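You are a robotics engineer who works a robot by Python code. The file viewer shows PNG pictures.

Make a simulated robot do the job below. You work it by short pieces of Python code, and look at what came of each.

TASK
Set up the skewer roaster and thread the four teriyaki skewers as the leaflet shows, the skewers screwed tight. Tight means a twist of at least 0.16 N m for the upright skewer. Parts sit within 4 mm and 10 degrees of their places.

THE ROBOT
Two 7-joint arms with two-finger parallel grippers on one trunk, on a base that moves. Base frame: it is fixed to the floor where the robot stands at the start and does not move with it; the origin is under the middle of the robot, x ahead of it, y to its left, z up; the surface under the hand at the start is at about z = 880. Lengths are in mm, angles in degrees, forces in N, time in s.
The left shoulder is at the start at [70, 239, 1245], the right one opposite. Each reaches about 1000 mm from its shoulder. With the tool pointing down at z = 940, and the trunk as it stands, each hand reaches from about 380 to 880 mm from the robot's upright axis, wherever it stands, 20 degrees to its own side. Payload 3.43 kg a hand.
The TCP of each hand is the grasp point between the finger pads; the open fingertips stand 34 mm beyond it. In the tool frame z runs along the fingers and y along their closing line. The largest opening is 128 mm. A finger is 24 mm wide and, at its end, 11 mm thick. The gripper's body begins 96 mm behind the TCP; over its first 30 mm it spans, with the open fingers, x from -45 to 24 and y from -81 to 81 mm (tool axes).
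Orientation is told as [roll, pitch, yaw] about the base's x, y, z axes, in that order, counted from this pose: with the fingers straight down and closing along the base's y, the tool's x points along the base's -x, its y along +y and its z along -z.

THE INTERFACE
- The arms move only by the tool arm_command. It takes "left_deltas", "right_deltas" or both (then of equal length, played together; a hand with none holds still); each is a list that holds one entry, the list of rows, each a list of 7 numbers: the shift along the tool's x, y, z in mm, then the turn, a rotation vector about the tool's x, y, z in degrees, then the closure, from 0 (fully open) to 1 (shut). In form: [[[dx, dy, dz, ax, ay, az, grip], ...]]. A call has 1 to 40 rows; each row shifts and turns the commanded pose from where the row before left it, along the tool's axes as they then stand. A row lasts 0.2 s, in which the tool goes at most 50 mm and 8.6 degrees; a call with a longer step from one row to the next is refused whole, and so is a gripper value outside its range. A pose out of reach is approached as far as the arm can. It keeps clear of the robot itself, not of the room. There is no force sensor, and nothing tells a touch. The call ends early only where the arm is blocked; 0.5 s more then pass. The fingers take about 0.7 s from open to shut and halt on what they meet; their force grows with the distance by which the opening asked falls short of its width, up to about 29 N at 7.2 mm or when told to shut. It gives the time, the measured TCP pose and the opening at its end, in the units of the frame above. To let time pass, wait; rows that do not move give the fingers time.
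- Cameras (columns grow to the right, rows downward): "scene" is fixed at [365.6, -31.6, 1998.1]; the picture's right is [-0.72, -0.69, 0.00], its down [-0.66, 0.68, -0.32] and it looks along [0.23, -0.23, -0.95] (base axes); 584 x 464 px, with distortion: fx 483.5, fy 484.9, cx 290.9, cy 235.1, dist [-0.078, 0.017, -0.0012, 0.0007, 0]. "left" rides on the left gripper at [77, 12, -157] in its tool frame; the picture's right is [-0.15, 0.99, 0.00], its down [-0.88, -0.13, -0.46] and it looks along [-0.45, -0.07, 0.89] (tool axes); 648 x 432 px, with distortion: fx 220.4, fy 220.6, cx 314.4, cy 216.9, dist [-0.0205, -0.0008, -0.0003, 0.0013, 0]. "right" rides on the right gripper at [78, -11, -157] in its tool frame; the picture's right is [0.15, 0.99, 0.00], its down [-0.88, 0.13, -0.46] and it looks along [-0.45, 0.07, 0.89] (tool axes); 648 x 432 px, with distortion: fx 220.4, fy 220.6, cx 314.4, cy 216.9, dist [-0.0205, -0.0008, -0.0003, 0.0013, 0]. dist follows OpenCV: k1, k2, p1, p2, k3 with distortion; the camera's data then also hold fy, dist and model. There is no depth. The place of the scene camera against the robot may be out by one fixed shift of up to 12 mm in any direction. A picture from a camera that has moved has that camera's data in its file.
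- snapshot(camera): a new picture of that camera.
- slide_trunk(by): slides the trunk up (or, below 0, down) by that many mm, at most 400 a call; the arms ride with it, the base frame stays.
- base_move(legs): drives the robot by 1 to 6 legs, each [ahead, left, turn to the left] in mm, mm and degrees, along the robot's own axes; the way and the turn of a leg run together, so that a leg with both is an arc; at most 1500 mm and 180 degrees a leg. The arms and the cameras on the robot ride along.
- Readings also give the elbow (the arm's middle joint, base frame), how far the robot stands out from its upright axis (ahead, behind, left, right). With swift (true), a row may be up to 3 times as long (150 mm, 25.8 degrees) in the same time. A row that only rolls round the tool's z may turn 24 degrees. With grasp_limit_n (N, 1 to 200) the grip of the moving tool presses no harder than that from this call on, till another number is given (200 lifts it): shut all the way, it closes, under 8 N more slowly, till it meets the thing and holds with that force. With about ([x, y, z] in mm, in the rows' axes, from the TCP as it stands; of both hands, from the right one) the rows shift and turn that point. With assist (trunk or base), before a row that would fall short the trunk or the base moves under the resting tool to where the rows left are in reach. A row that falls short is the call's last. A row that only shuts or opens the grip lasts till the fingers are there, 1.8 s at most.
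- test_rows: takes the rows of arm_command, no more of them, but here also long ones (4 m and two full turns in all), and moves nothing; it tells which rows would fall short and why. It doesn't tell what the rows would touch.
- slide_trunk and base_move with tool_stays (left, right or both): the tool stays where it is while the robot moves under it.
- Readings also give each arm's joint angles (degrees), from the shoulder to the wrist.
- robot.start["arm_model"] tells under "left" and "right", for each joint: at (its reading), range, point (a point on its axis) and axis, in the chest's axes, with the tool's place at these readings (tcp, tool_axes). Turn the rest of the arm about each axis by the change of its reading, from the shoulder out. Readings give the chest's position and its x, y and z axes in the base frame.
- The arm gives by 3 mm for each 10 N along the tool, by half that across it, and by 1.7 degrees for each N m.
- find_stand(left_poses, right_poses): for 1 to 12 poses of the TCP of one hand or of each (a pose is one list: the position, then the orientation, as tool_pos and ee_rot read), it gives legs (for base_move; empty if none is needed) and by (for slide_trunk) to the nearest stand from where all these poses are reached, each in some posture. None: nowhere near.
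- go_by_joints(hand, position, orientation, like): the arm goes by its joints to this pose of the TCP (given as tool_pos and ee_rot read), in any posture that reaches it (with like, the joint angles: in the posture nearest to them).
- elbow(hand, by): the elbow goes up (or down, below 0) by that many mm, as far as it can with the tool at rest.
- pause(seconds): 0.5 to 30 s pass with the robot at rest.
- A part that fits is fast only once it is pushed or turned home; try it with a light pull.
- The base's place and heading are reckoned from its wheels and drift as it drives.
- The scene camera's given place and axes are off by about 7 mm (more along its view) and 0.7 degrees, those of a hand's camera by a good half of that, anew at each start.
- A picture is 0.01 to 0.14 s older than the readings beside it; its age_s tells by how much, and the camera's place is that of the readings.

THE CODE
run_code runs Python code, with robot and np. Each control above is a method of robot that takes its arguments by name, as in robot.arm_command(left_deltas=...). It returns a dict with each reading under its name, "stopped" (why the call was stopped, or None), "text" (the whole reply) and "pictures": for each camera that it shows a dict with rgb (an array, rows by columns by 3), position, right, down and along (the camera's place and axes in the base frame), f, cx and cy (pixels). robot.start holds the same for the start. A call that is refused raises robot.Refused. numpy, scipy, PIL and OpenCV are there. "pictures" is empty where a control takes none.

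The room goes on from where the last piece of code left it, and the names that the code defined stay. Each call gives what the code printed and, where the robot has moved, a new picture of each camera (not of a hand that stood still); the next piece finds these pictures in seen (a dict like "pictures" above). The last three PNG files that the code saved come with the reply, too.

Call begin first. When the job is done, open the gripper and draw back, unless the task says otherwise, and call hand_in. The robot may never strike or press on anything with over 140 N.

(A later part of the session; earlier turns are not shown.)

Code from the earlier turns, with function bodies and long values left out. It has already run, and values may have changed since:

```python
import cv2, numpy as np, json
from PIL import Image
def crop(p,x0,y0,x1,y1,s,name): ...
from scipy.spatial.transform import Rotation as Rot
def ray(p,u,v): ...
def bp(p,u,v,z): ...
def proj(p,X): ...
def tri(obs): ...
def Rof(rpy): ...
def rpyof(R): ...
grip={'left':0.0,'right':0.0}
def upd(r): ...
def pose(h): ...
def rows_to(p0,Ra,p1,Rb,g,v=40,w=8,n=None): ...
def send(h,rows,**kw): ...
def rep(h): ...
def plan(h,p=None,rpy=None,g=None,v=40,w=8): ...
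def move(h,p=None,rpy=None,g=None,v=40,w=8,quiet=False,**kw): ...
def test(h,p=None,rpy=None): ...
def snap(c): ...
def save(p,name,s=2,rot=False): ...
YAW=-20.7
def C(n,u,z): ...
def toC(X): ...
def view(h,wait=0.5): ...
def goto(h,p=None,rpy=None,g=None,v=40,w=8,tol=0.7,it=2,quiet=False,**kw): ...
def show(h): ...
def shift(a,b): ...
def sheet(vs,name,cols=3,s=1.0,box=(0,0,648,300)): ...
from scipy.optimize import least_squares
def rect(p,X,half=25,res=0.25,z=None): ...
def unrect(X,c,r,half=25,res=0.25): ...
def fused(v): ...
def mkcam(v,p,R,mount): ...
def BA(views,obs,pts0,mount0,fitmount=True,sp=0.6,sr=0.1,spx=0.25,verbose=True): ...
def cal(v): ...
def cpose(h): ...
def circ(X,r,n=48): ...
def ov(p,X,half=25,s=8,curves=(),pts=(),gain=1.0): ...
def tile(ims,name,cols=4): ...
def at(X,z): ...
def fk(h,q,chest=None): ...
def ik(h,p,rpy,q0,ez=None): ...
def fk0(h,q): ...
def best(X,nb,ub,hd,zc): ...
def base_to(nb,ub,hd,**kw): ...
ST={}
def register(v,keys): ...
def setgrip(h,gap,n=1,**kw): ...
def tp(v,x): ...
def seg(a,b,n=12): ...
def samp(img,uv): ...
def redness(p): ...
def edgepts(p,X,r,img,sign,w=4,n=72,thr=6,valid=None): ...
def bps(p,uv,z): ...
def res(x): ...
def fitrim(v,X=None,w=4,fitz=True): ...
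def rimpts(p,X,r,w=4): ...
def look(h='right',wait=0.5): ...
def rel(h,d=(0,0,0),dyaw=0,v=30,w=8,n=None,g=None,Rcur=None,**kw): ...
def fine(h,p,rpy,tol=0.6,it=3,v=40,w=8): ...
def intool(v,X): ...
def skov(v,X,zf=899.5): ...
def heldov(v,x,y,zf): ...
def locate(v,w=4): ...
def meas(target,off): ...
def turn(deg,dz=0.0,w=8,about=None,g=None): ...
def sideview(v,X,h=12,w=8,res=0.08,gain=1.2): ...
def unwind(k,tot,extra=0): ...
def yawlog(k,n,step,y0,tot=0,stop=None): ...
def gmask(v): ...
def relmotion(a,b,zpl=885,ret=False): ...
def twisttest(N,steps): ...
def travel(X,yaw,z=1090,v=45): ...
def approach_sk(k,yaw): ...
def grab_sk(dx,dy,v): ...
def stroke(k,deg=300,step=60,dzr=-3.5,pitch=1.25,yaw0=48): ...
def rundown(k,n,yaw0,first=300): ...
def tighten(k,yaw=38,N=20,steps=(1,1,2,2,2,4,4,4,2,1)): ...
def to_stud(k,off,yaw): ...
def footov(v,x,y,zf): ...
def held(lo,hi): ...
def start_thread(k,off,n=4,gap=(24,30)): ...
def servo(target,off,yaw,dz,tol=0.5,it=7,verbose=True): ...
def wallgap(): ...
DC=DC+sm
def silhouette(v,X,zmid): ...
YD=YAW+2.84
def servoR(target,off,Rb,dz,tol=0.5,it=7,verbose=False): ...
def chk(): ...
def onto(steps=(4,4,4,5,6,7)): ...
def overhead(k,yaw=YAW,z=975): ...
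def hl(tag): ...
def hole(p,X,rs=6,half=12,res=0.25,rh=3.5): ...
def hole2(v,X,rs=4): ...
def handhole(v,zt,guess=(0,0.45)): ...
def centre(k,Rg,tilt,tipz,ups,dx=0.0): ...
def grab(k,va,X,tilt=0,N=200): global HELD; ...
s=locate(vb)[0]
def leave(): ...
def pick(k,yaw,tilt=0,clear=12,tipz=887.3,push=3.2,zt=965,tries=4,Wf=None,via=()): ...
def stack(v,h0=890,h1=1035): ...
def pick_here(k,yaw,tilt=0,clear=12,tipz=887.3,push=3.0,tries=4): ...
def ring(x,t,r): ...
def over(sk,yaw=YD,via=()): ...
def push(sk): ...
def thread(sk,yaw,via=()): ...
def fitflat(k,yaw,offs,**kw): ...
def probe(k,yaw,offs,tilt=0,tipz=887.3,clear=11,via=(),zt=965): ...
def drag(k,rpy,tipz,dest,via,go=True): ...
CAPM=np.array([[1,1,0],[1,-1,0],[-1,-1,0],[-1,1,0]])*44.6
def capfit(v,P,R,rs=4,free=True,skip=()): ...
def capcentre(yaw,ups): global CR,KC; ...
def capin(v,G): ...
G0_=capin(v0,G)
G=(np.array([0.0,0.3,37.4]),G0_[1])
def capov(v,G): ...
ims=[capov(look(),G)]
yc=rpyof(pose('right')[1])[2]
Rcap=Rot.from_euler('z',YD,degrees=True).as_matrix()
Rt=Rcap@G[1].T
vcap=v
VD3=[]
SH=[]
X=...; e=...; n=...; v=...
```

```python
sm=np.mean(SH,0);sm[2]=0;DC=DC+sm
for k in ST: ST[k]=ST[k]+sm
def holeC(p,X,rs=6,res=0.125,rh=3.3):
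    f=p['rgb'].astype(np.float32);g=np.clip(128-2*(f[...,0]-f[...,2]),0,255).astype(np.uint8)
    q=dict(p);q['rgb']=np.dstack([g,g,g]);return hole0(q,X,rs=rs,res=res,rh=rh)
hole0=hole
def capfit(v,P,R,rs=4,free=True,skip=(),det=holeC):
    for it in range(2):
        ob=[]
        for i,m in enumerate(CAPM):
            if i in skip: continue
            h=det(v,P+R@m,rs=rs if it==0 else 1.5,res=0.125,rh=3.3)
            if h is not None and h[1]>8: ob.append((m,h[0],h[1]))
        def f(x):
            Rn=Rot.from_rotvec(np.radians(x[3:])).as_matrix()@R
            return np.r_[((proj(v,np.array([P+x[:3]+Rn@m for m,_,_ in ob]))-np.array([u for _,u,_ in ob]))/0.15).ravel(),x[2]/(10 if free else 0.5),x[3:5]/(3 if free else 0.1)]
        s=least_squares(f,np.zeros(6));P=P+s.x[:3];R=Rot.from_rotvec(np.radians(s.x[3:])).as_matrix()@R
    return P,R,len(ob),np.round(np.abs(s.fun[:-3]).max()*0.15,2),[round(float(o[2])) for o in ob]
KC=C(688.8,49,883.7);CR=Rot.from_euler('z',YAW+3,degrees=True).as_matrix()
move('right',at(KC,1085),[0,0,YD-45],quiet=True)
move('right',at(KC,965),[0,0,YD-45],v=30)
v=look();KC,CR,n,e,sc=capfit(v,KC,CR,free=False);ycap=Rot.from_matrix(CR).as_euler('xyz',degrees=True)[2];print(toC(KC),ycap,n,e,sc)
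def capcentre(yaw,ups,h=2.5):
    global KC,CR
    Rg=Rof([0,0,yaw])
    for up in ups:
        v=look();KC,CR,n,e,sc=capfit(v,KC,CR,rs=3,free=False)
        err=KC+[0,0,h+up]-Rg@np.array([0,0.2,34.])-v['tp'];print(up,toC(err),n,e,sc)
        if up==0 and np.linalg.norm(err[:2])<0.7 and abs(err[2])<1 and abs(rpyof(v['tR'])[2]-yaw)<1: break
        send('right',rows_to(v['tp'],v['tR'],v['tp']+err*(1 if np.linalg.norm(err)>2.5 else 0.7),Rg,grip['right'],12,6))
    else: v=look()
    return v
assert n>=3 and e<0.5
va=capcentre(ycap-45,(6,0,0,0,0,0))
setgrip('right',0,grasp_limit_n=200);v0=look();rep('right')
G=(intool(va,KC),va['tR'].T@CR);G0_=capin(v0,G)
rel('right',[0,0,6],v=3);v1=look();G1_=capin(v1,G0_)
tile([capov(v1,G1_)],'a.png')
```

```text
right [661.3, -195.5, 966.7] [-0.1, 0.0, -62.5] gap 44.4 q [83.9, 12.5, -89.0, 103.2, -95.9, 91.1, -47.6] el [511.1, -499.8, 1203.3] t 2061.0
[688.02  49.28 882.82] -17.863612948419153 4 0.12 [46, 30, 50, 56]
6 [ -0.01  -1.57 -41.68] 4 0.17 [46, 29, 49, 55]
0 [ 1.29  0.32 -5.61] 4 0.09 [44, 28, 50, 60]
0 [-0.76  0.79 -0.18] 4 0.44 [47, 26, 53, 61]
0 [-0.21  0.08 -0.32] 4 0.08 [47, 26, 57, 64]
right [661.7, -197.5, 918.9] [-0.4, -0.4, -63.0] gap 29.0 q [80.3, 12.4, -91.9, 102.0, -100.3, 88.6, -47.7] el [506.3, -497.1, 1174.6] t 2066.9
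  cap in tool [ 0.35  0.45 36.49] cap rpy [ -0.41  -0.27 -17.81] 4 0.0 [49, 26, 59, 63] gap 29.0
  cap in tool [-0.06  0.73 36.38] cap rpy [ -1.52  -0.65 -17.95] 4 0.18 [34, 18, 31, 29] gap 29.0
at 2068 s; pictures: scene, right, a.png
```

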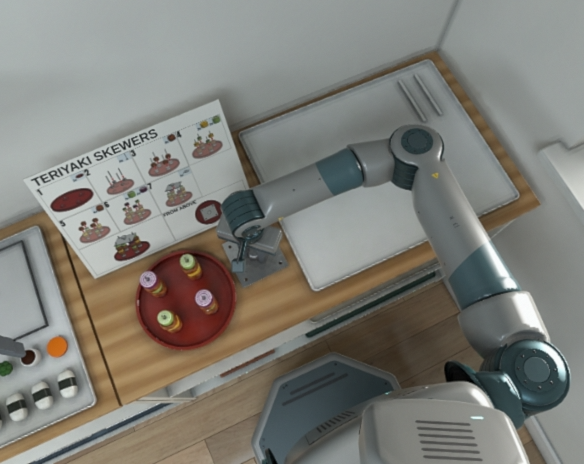

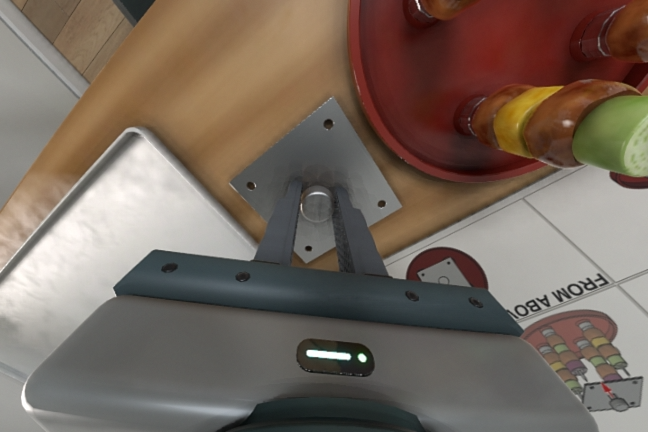

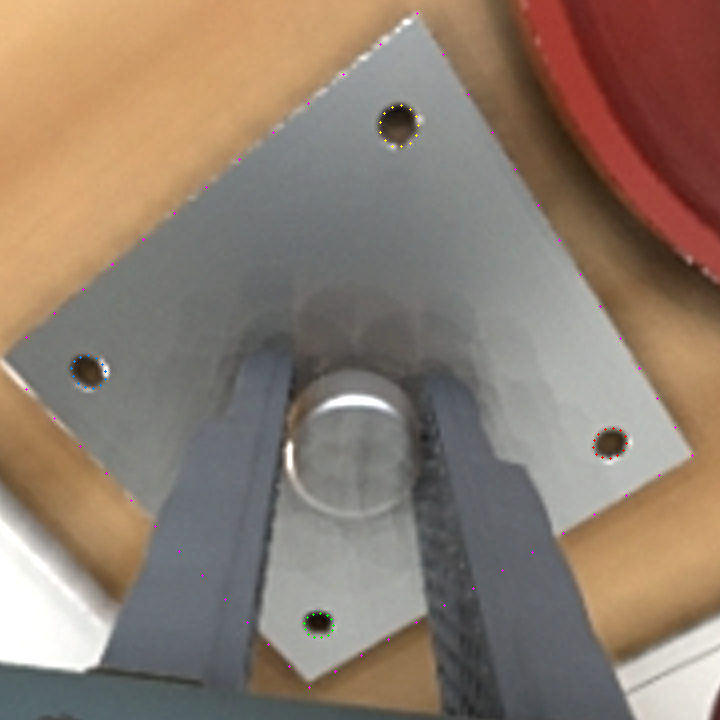

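```python
G=G0_
Rt=Rcap@G[1].T;print(rpyof(Rt))
p=pose('right')[0]
move('right',at(p,1080),Rt,v=14);held(26,32)
v=look();Gx=capin(v,G);tile([capov(v,G)],'a.png')
assert np.linalg.norm(Gx[0]-G[0])<2.5
TC=np.mean(list(ST.values()),0)+[0,0,127]
move('right',at(TC-Rt@G[0],1080),Rt,v=14);held(26,32)
v=look();s,n,e=locate(v);print(toC(s),n,e,'plate top - tips',toC(tp(v,G[0])-TC-s))
tile([capov(v,G)],'b.png')
```

```text
[ -0.26   0.11 -63.03]
right [660.8, -199.2, 1080.3] [-0.2, 0.2, -63.1] gap 29.0 q [92.6, 12.5, -81.9, 102.9, -85.5, 97.8, -46.8] el [512.6, -500.9, 1269.3] t 2071.4
  cap in tool [ 0.45  0.46 36.48] cap rpy [  0.09   0.05 -17.79] 2 0.0 [51, 103] gap 29.0
right [694.4, -9.4, 1080.8] [-0.2, 0.2, -63.1] gap 29.0 q [94.1, -12.4, -83.2, 81.9, -86.8, 96.3, -43.0] el [563.8, -323.6, 1278.7] t 2075.3
[-0.99 -0.63  0.13] 66 0.19983488599521593 plate top - tips [-1.74  0.87 15.09]
at 2076 s; pictures: scene, right, a.png, b.png
```

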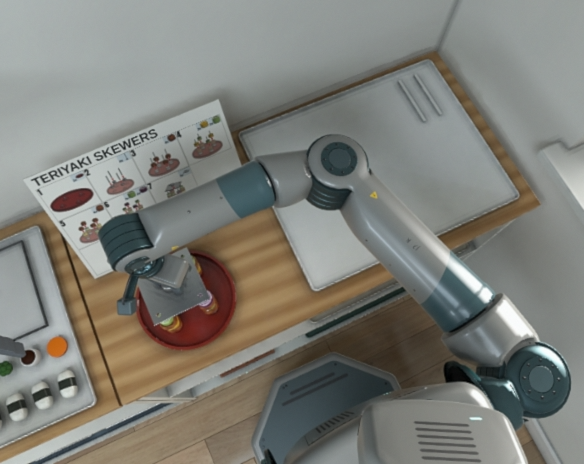

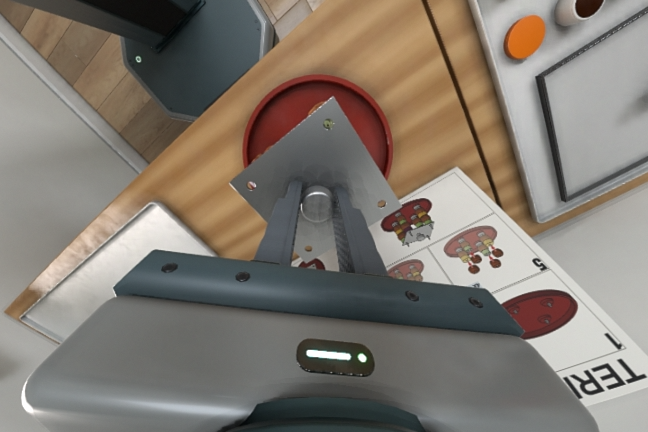

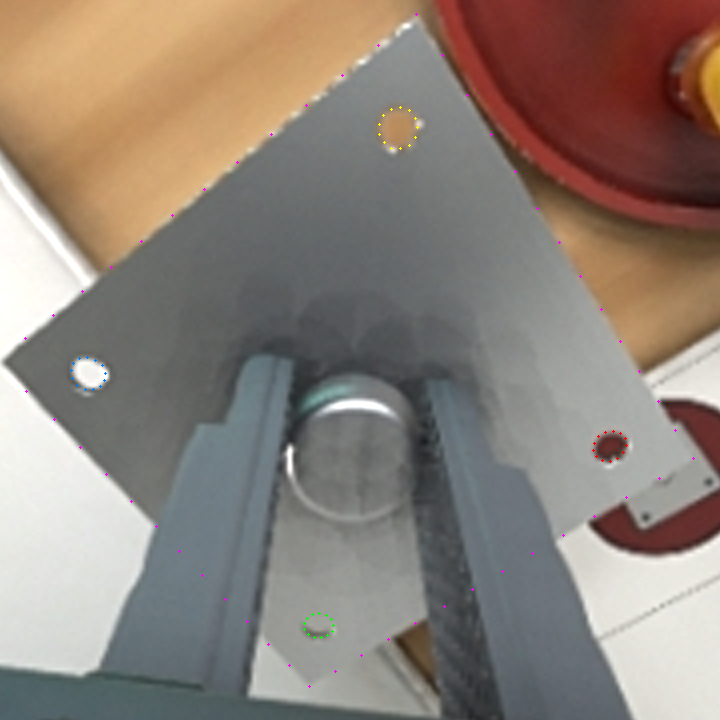

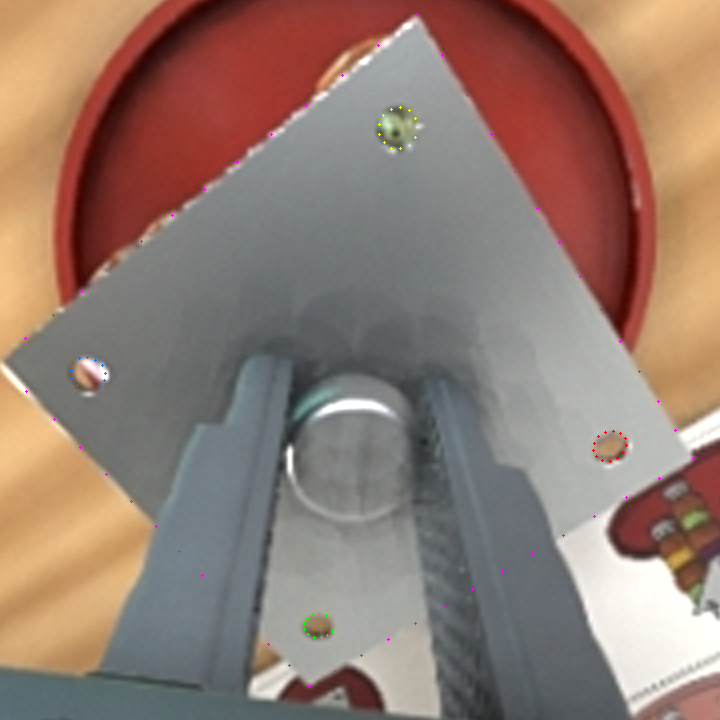

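```python
v,err=servoR(TC,G[0],Rt,6.5);held(26,32)
def holes4(v):
    P=tp(v,G[0]);R=v['tR']@G[1]
    return [ov(v,P+R@m,12,8,[P+R@m+circ([0,0,0],4,14)@R.T],[],1.2) for m in CAPM]
ims=holes4(v);v,d,s=meas(TC,G[0]);cmd=d[2];print(Rot.from_matrix(v['tR']@G[1]).as_euler('xyz',degrees=True),YD)
if np.linalg.norm(err[:2])<0.8:
    for dz in (3,3,3,4):
        rel('right',[0,0,-dz],v=4);cmd-=dz;held(26,32)
        v,d,s=meas(TC,G[0]);print(round(cmd,1),toC(d),'lag',round(d[2]-cmd,1));ims+=holes4(v)
        if d[2]-cmd>2.8: break
tile(ims,'a.png',4);tile([capov(v,G)],'b.png')
```

```text
centred [-0.46  0.16 -0.25] shift [-1.13  0.32  0.12] 67 its 1
[  0.13   0.06 -17.88] -17.86
3.7 [0.75 0.22 3.51] lag -0.1
0.7 [ 0.12  0.09 -0.07] lag -0.7
-2.3 [ 0.68 -0.71 -3.8 ] lag -1.5
-6.3 [ 0.06 -0.62 -6.81] lag -0.5
at 2083 s; pictures: scene, right, a.png, b.png
```

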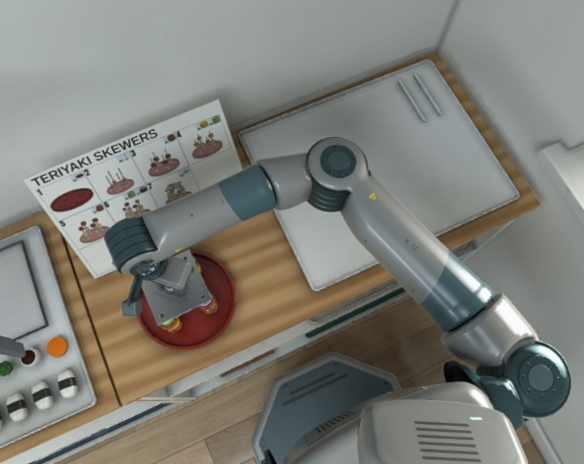

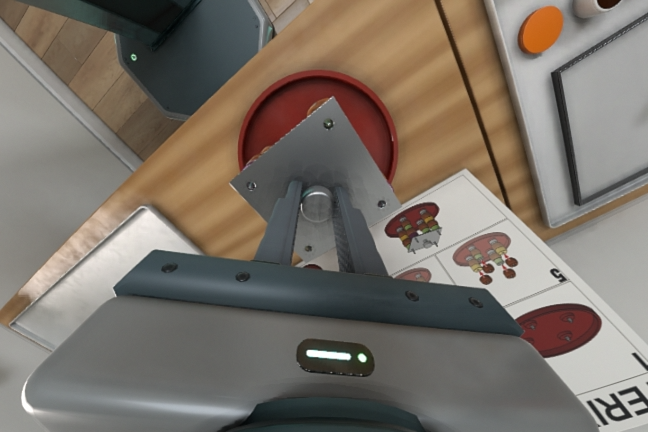

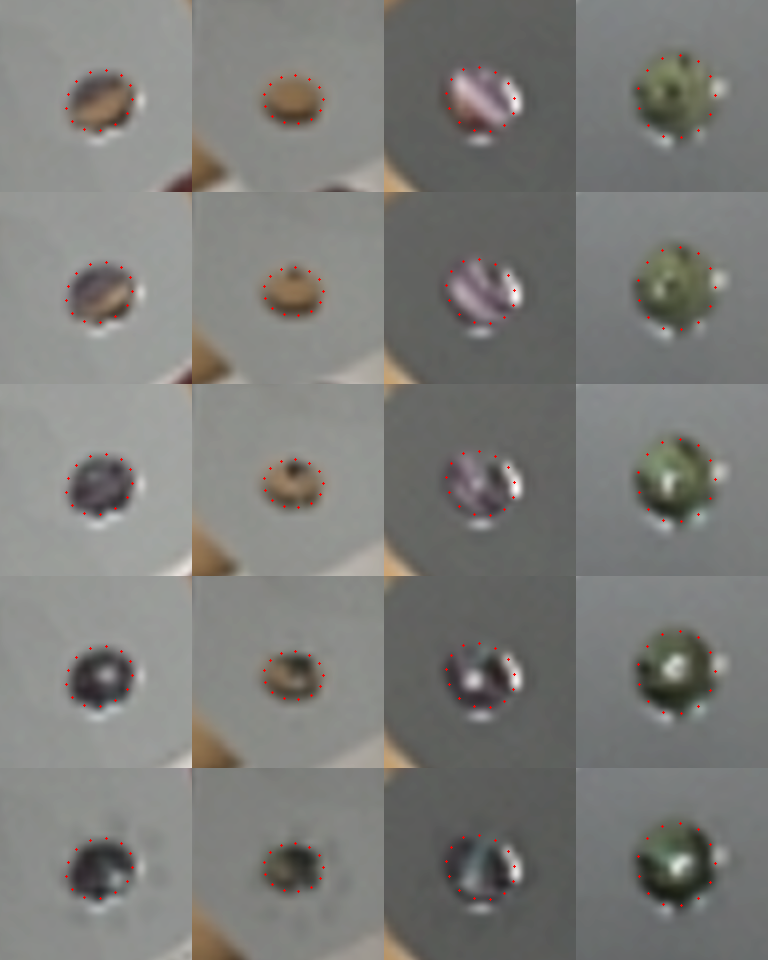

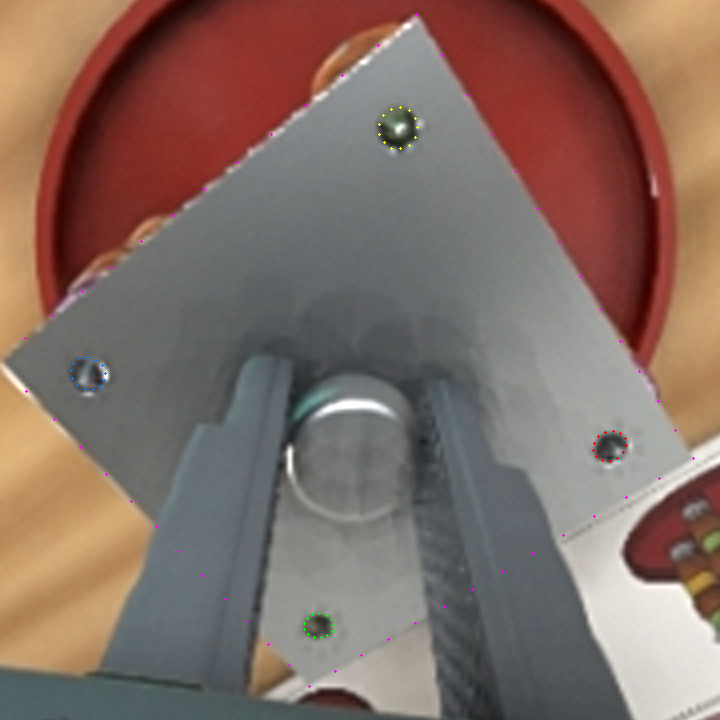

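```python
prev=d[2]
for dz in (5,5,4,2,2,2,2,2):
    rel('right',[0,0,-dz],v=4);cmd-=dz;held(26,32)
    v,d,s=meas(TC,G[0]);lag=d[2]-cmd;print(round(cmd,1),toC(d),'lag',round(lag,1))
    if lag>2.8 and prev-d[2]<0.9: break
    prev=d[2]
tile([capov(v,G)],'a.png')
rel('right',[0,0,max(0,lag-1.0)]);setgrip('right',42)
v=look();tile([capov(v,G)],'b.png')
rel('right',[0,0,70],v=12)
```

```text
-11.3 [  0.35  -0.75 -11.53] lag -0.2
-16.3 [  1.06  -0.56 -16.77] lag -0.4
-20.3 [  0.71  -0.88 -20.39] lag -0.0
-22.3 [  1.07  -0.65 -21.86] lag 0.5
-24.3 [  1.65  -0.47 -23.46] lag 0.9
-26.3 [  1.02  -0.62 -24.37] lag 2.0
-28.3 [  1.07  -0.46 -24.65] lag 3.7
at 2094 s; pictures: scene, right, a.png, b.png
```

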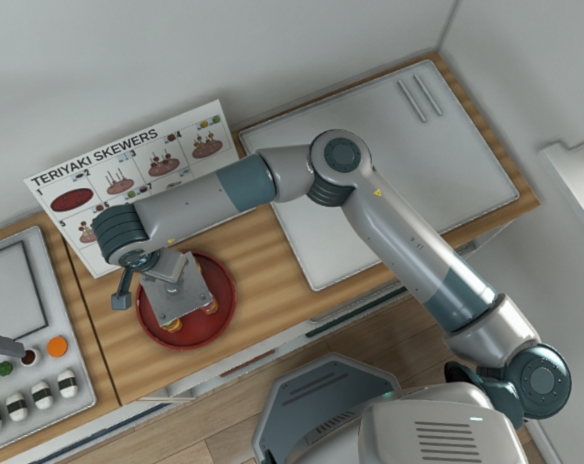

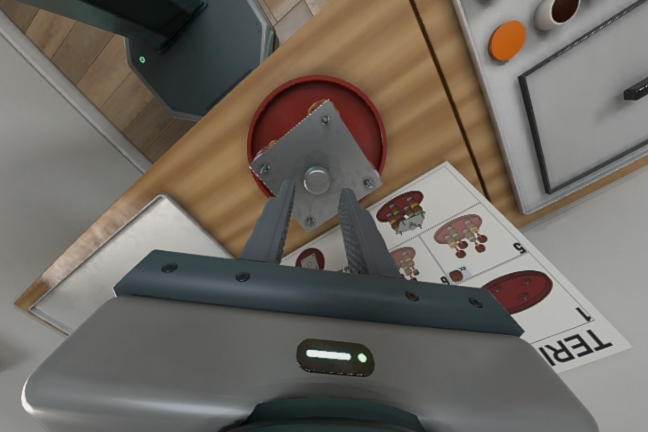

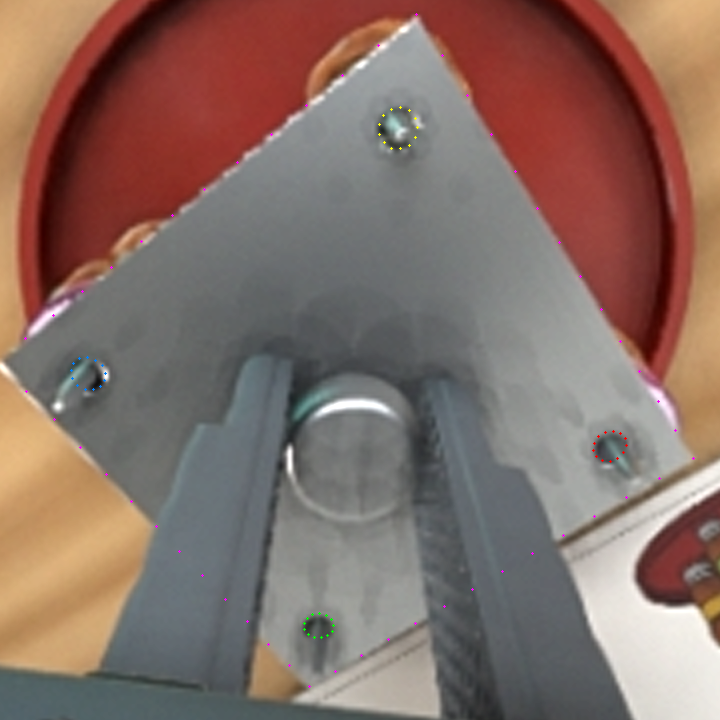

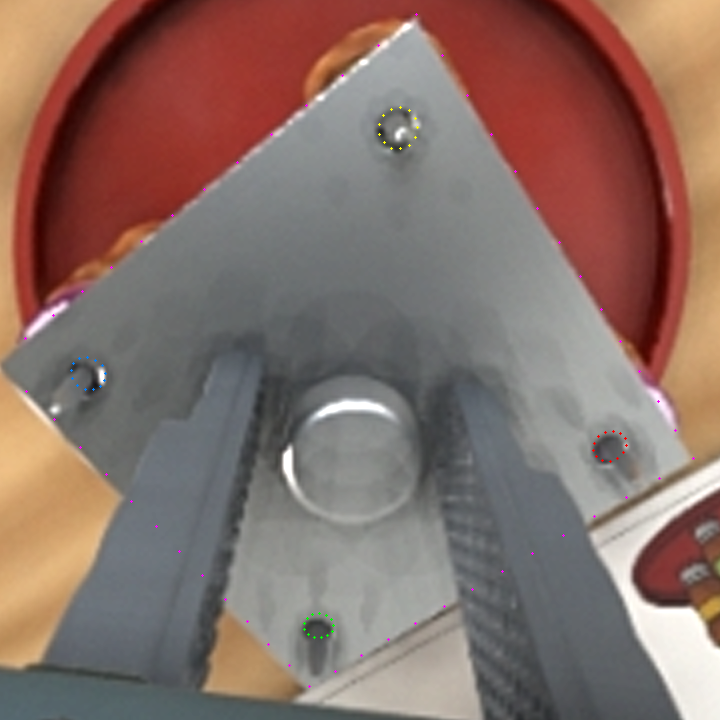

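```python
move('right',C(680,0,1110),[0,0,YAW-10],g=0.0)
base_to(165,120,0)
move('right',C(640,10,1050),[0,-25,YAW+30],quiet=True);wallgap()
r=move('right',C(690,60,1005),[0,-58,YAW+66]);wallgap()
v=look();crop(v,190,60,470,290,5,'a.png');Image.open('a.png').rotate(180).save('a.png')
tile(stack(v,890,1040),'b.png')
test('left',C(610,470,1060),[0,-40,YAW-70])
```

```text
right [636.2, -235.6, 1111.2] [0.0, -0.1, -30.7] gap 127.9 q [96.2, 18.4, -80.9, 108.0, -81.2, 98.4, -79.3] el [484.8, -537.8, 1294.6] t 2095.4
None [192.6, 55.7, -20.7] [160.48 120.18   0.  ] [579.0, 299.0, 729.0, 407.0]
   rightmost u -448
right [665.5, -188.0, 1004.9] [-0.2, -58.1, 45.2] gap 127.9 q [70.4, 53.6, -87.5, 130.7, -126.5, 31.3, -157.7] el [306.7, -591.3, 1158.6] t 2101.4
   rightmost u -514
left hand would fall short: row 4, 6, 7, 8, 9, 10 (row 4: joint 7 at its end (1 is at the shoulder); short by 11.0 mm and 4.0 degrees; another posture of the arm reaches the last pose; with assist the robot looks for a place from which the rows are in reach)
at 2102 s; pictures: scene, right, left, a.png, b.png
```

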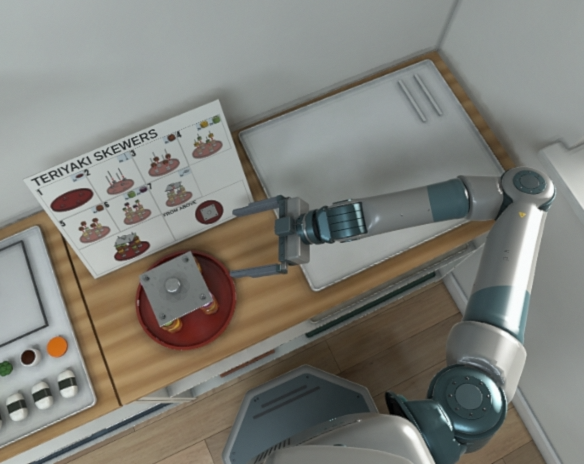

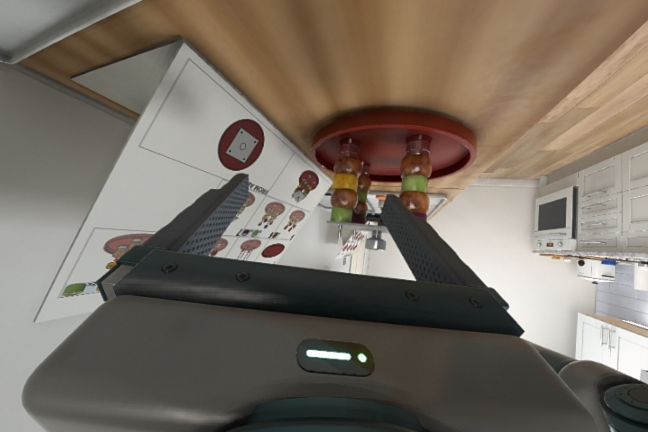

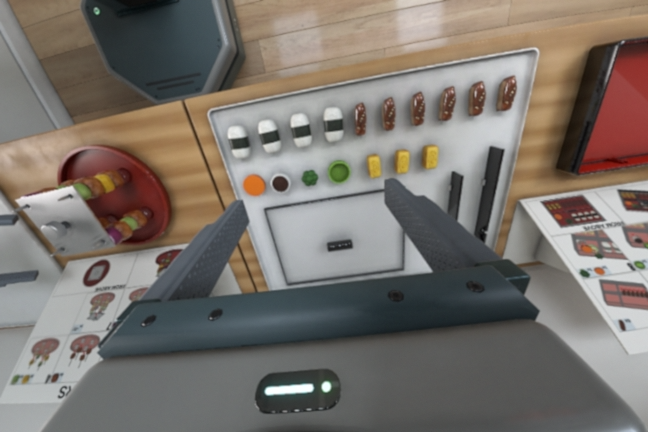

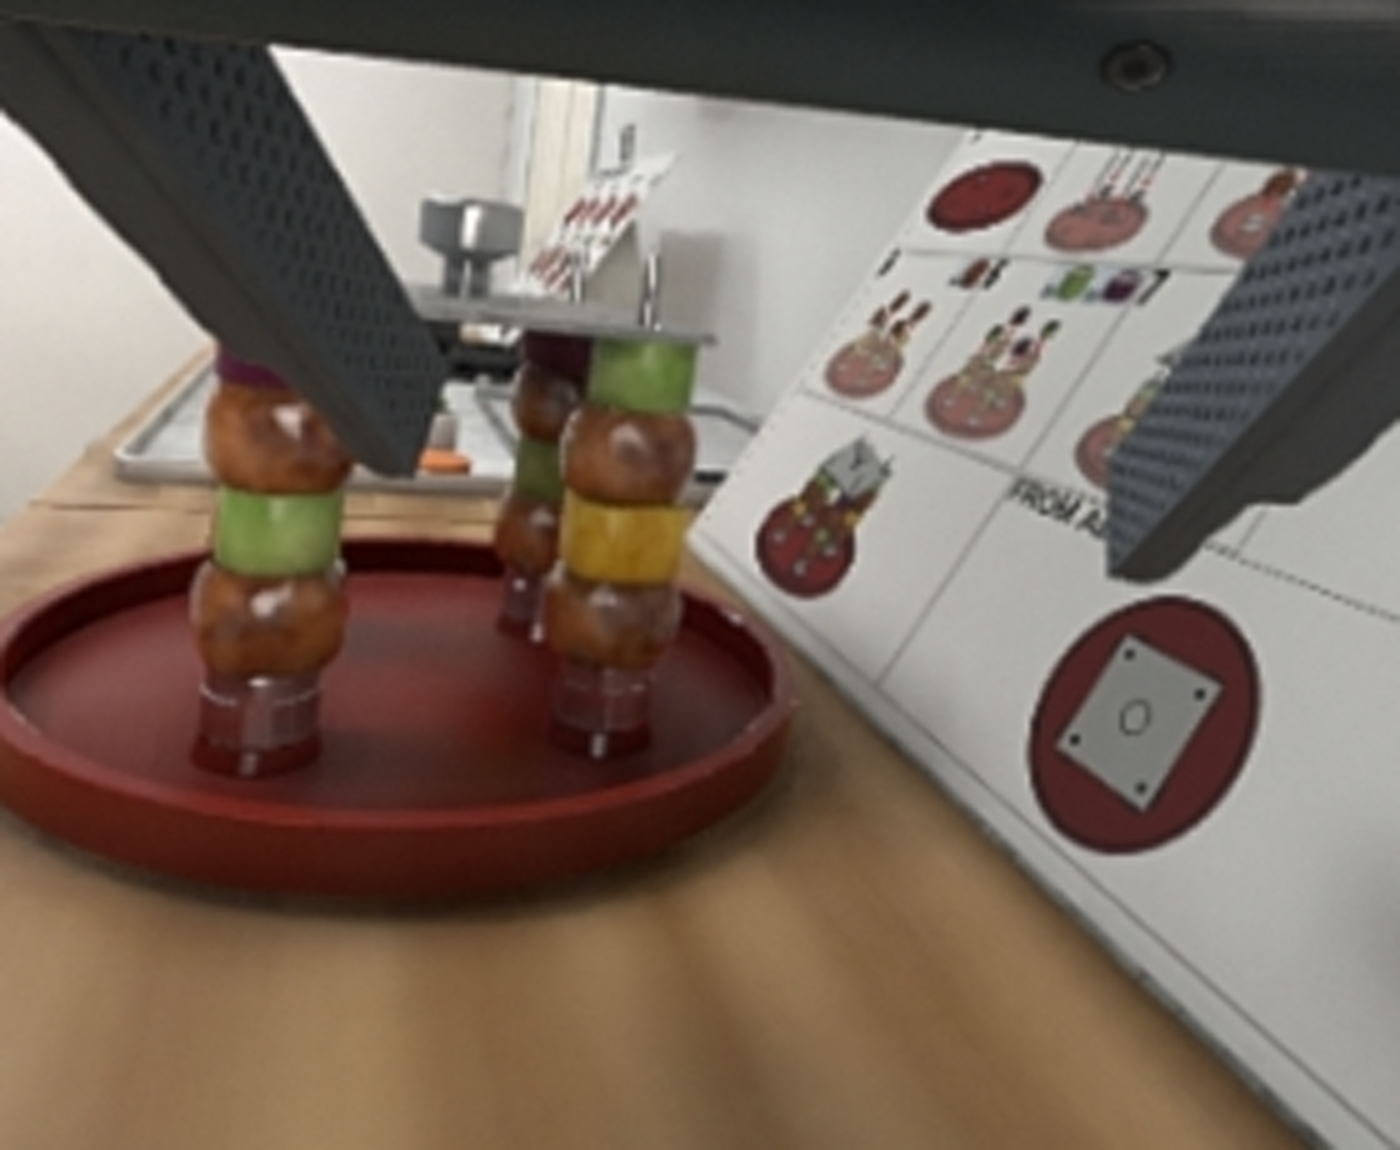

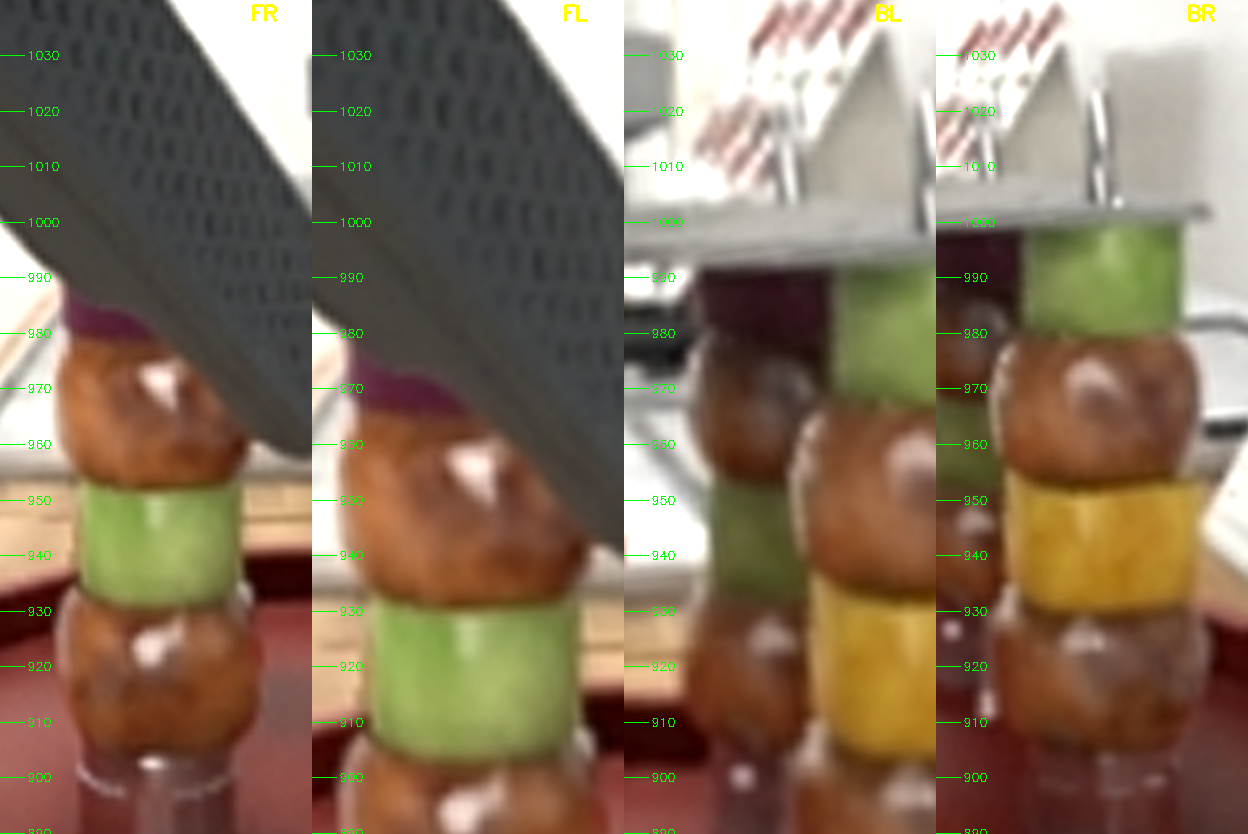

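```python
move('right',C(640,10,1050),[0,-25,YAW+30])
move('right',C(680,-100,1150),[0,0,YAW-10],g=0.0)
rep('right'); rep('left')
r=robot.pause(seconds=3)
print(r['text'][:900])
```

```text
right [601.2, -215.6, 1052.5] [-0.3, -24.9, 9.4] gap 127.9 q [87.9, 40.8, -82.8, 141.5, -110.0, 86.5, -109.7] el [411.8, -554.5, 1233.5] t 2104.0
right [602.1, -335.8, 1148.8] [0.4, 0.4, -30.4] gap 127.9 q [100.1, 45.9, -79.4, 115.9, -75.4, 102.3, -98.1] el [370.3, -572.0, 1300.4] t 2105.8
right [602.1, -335.8, 1148.8] [0.4, 0.4, -30.4] gap 127.9 q [100.1, 45.9, -79.4, 115.9, -75.4, 102.3, -98.1] el [370.3, -572.0, 1300.4] t 2105.8
left [820.2, 418.6, 1180.4] [-0.2, 0.2, -20.8] gap 128.1 q [115.2, 81.6, -90.4, 103.7, -80.1, 112.8, -155.9] el [576.5, 614.8, 1283.0] t 2105.8
time: 2108.8
left_tool_pos: [820.2, 418.7, 1180.2]
left_ee_rot: [-0.2, 0.3, -20.8]
left_finger_gap: 128.1
left_joint angles: [115.2, 81.6, -90.4, 103.7, -80.1, 112.8, -155.9]
left_elbow: [576.5, 614.8, 1283.0]
right_tool_pos: [602.1, -335.8, 1148.7]
right_ee_rot: [0.3, 0.1, -30.5]
right_finger_gap: 127.9
right_joint angles: [100.1, 45.9, -79.4, 115.9, -75.5, 102.4, -98.0]
right_elbow: [370.9, -574.0, 1305.0]
trunk travel left (down, up): [-724.0, 216.0]
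robot x, y, heading: [192.6, 55.8, -20.7]
stands out: [568.0, 299.0, 728.0, 598.0]
chest position: [200.4, 53.7, 1241.5]
chest axes: [[0.935, -0.3547, -0.0033], [0.3547, 0.935, -0.001], [0.0034, -0.0002, 1.0]]
at 2109 s; pictures: scene, right
```

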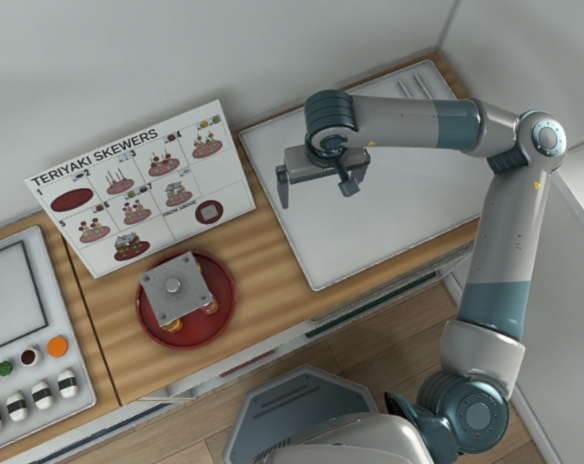

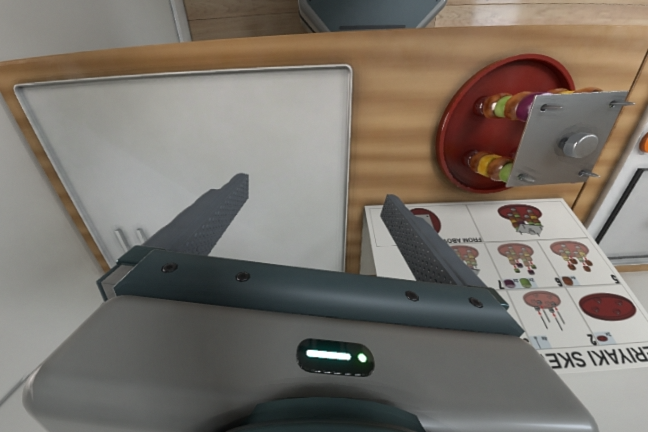

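Request:
hand_in()

```text
Handed in.
```

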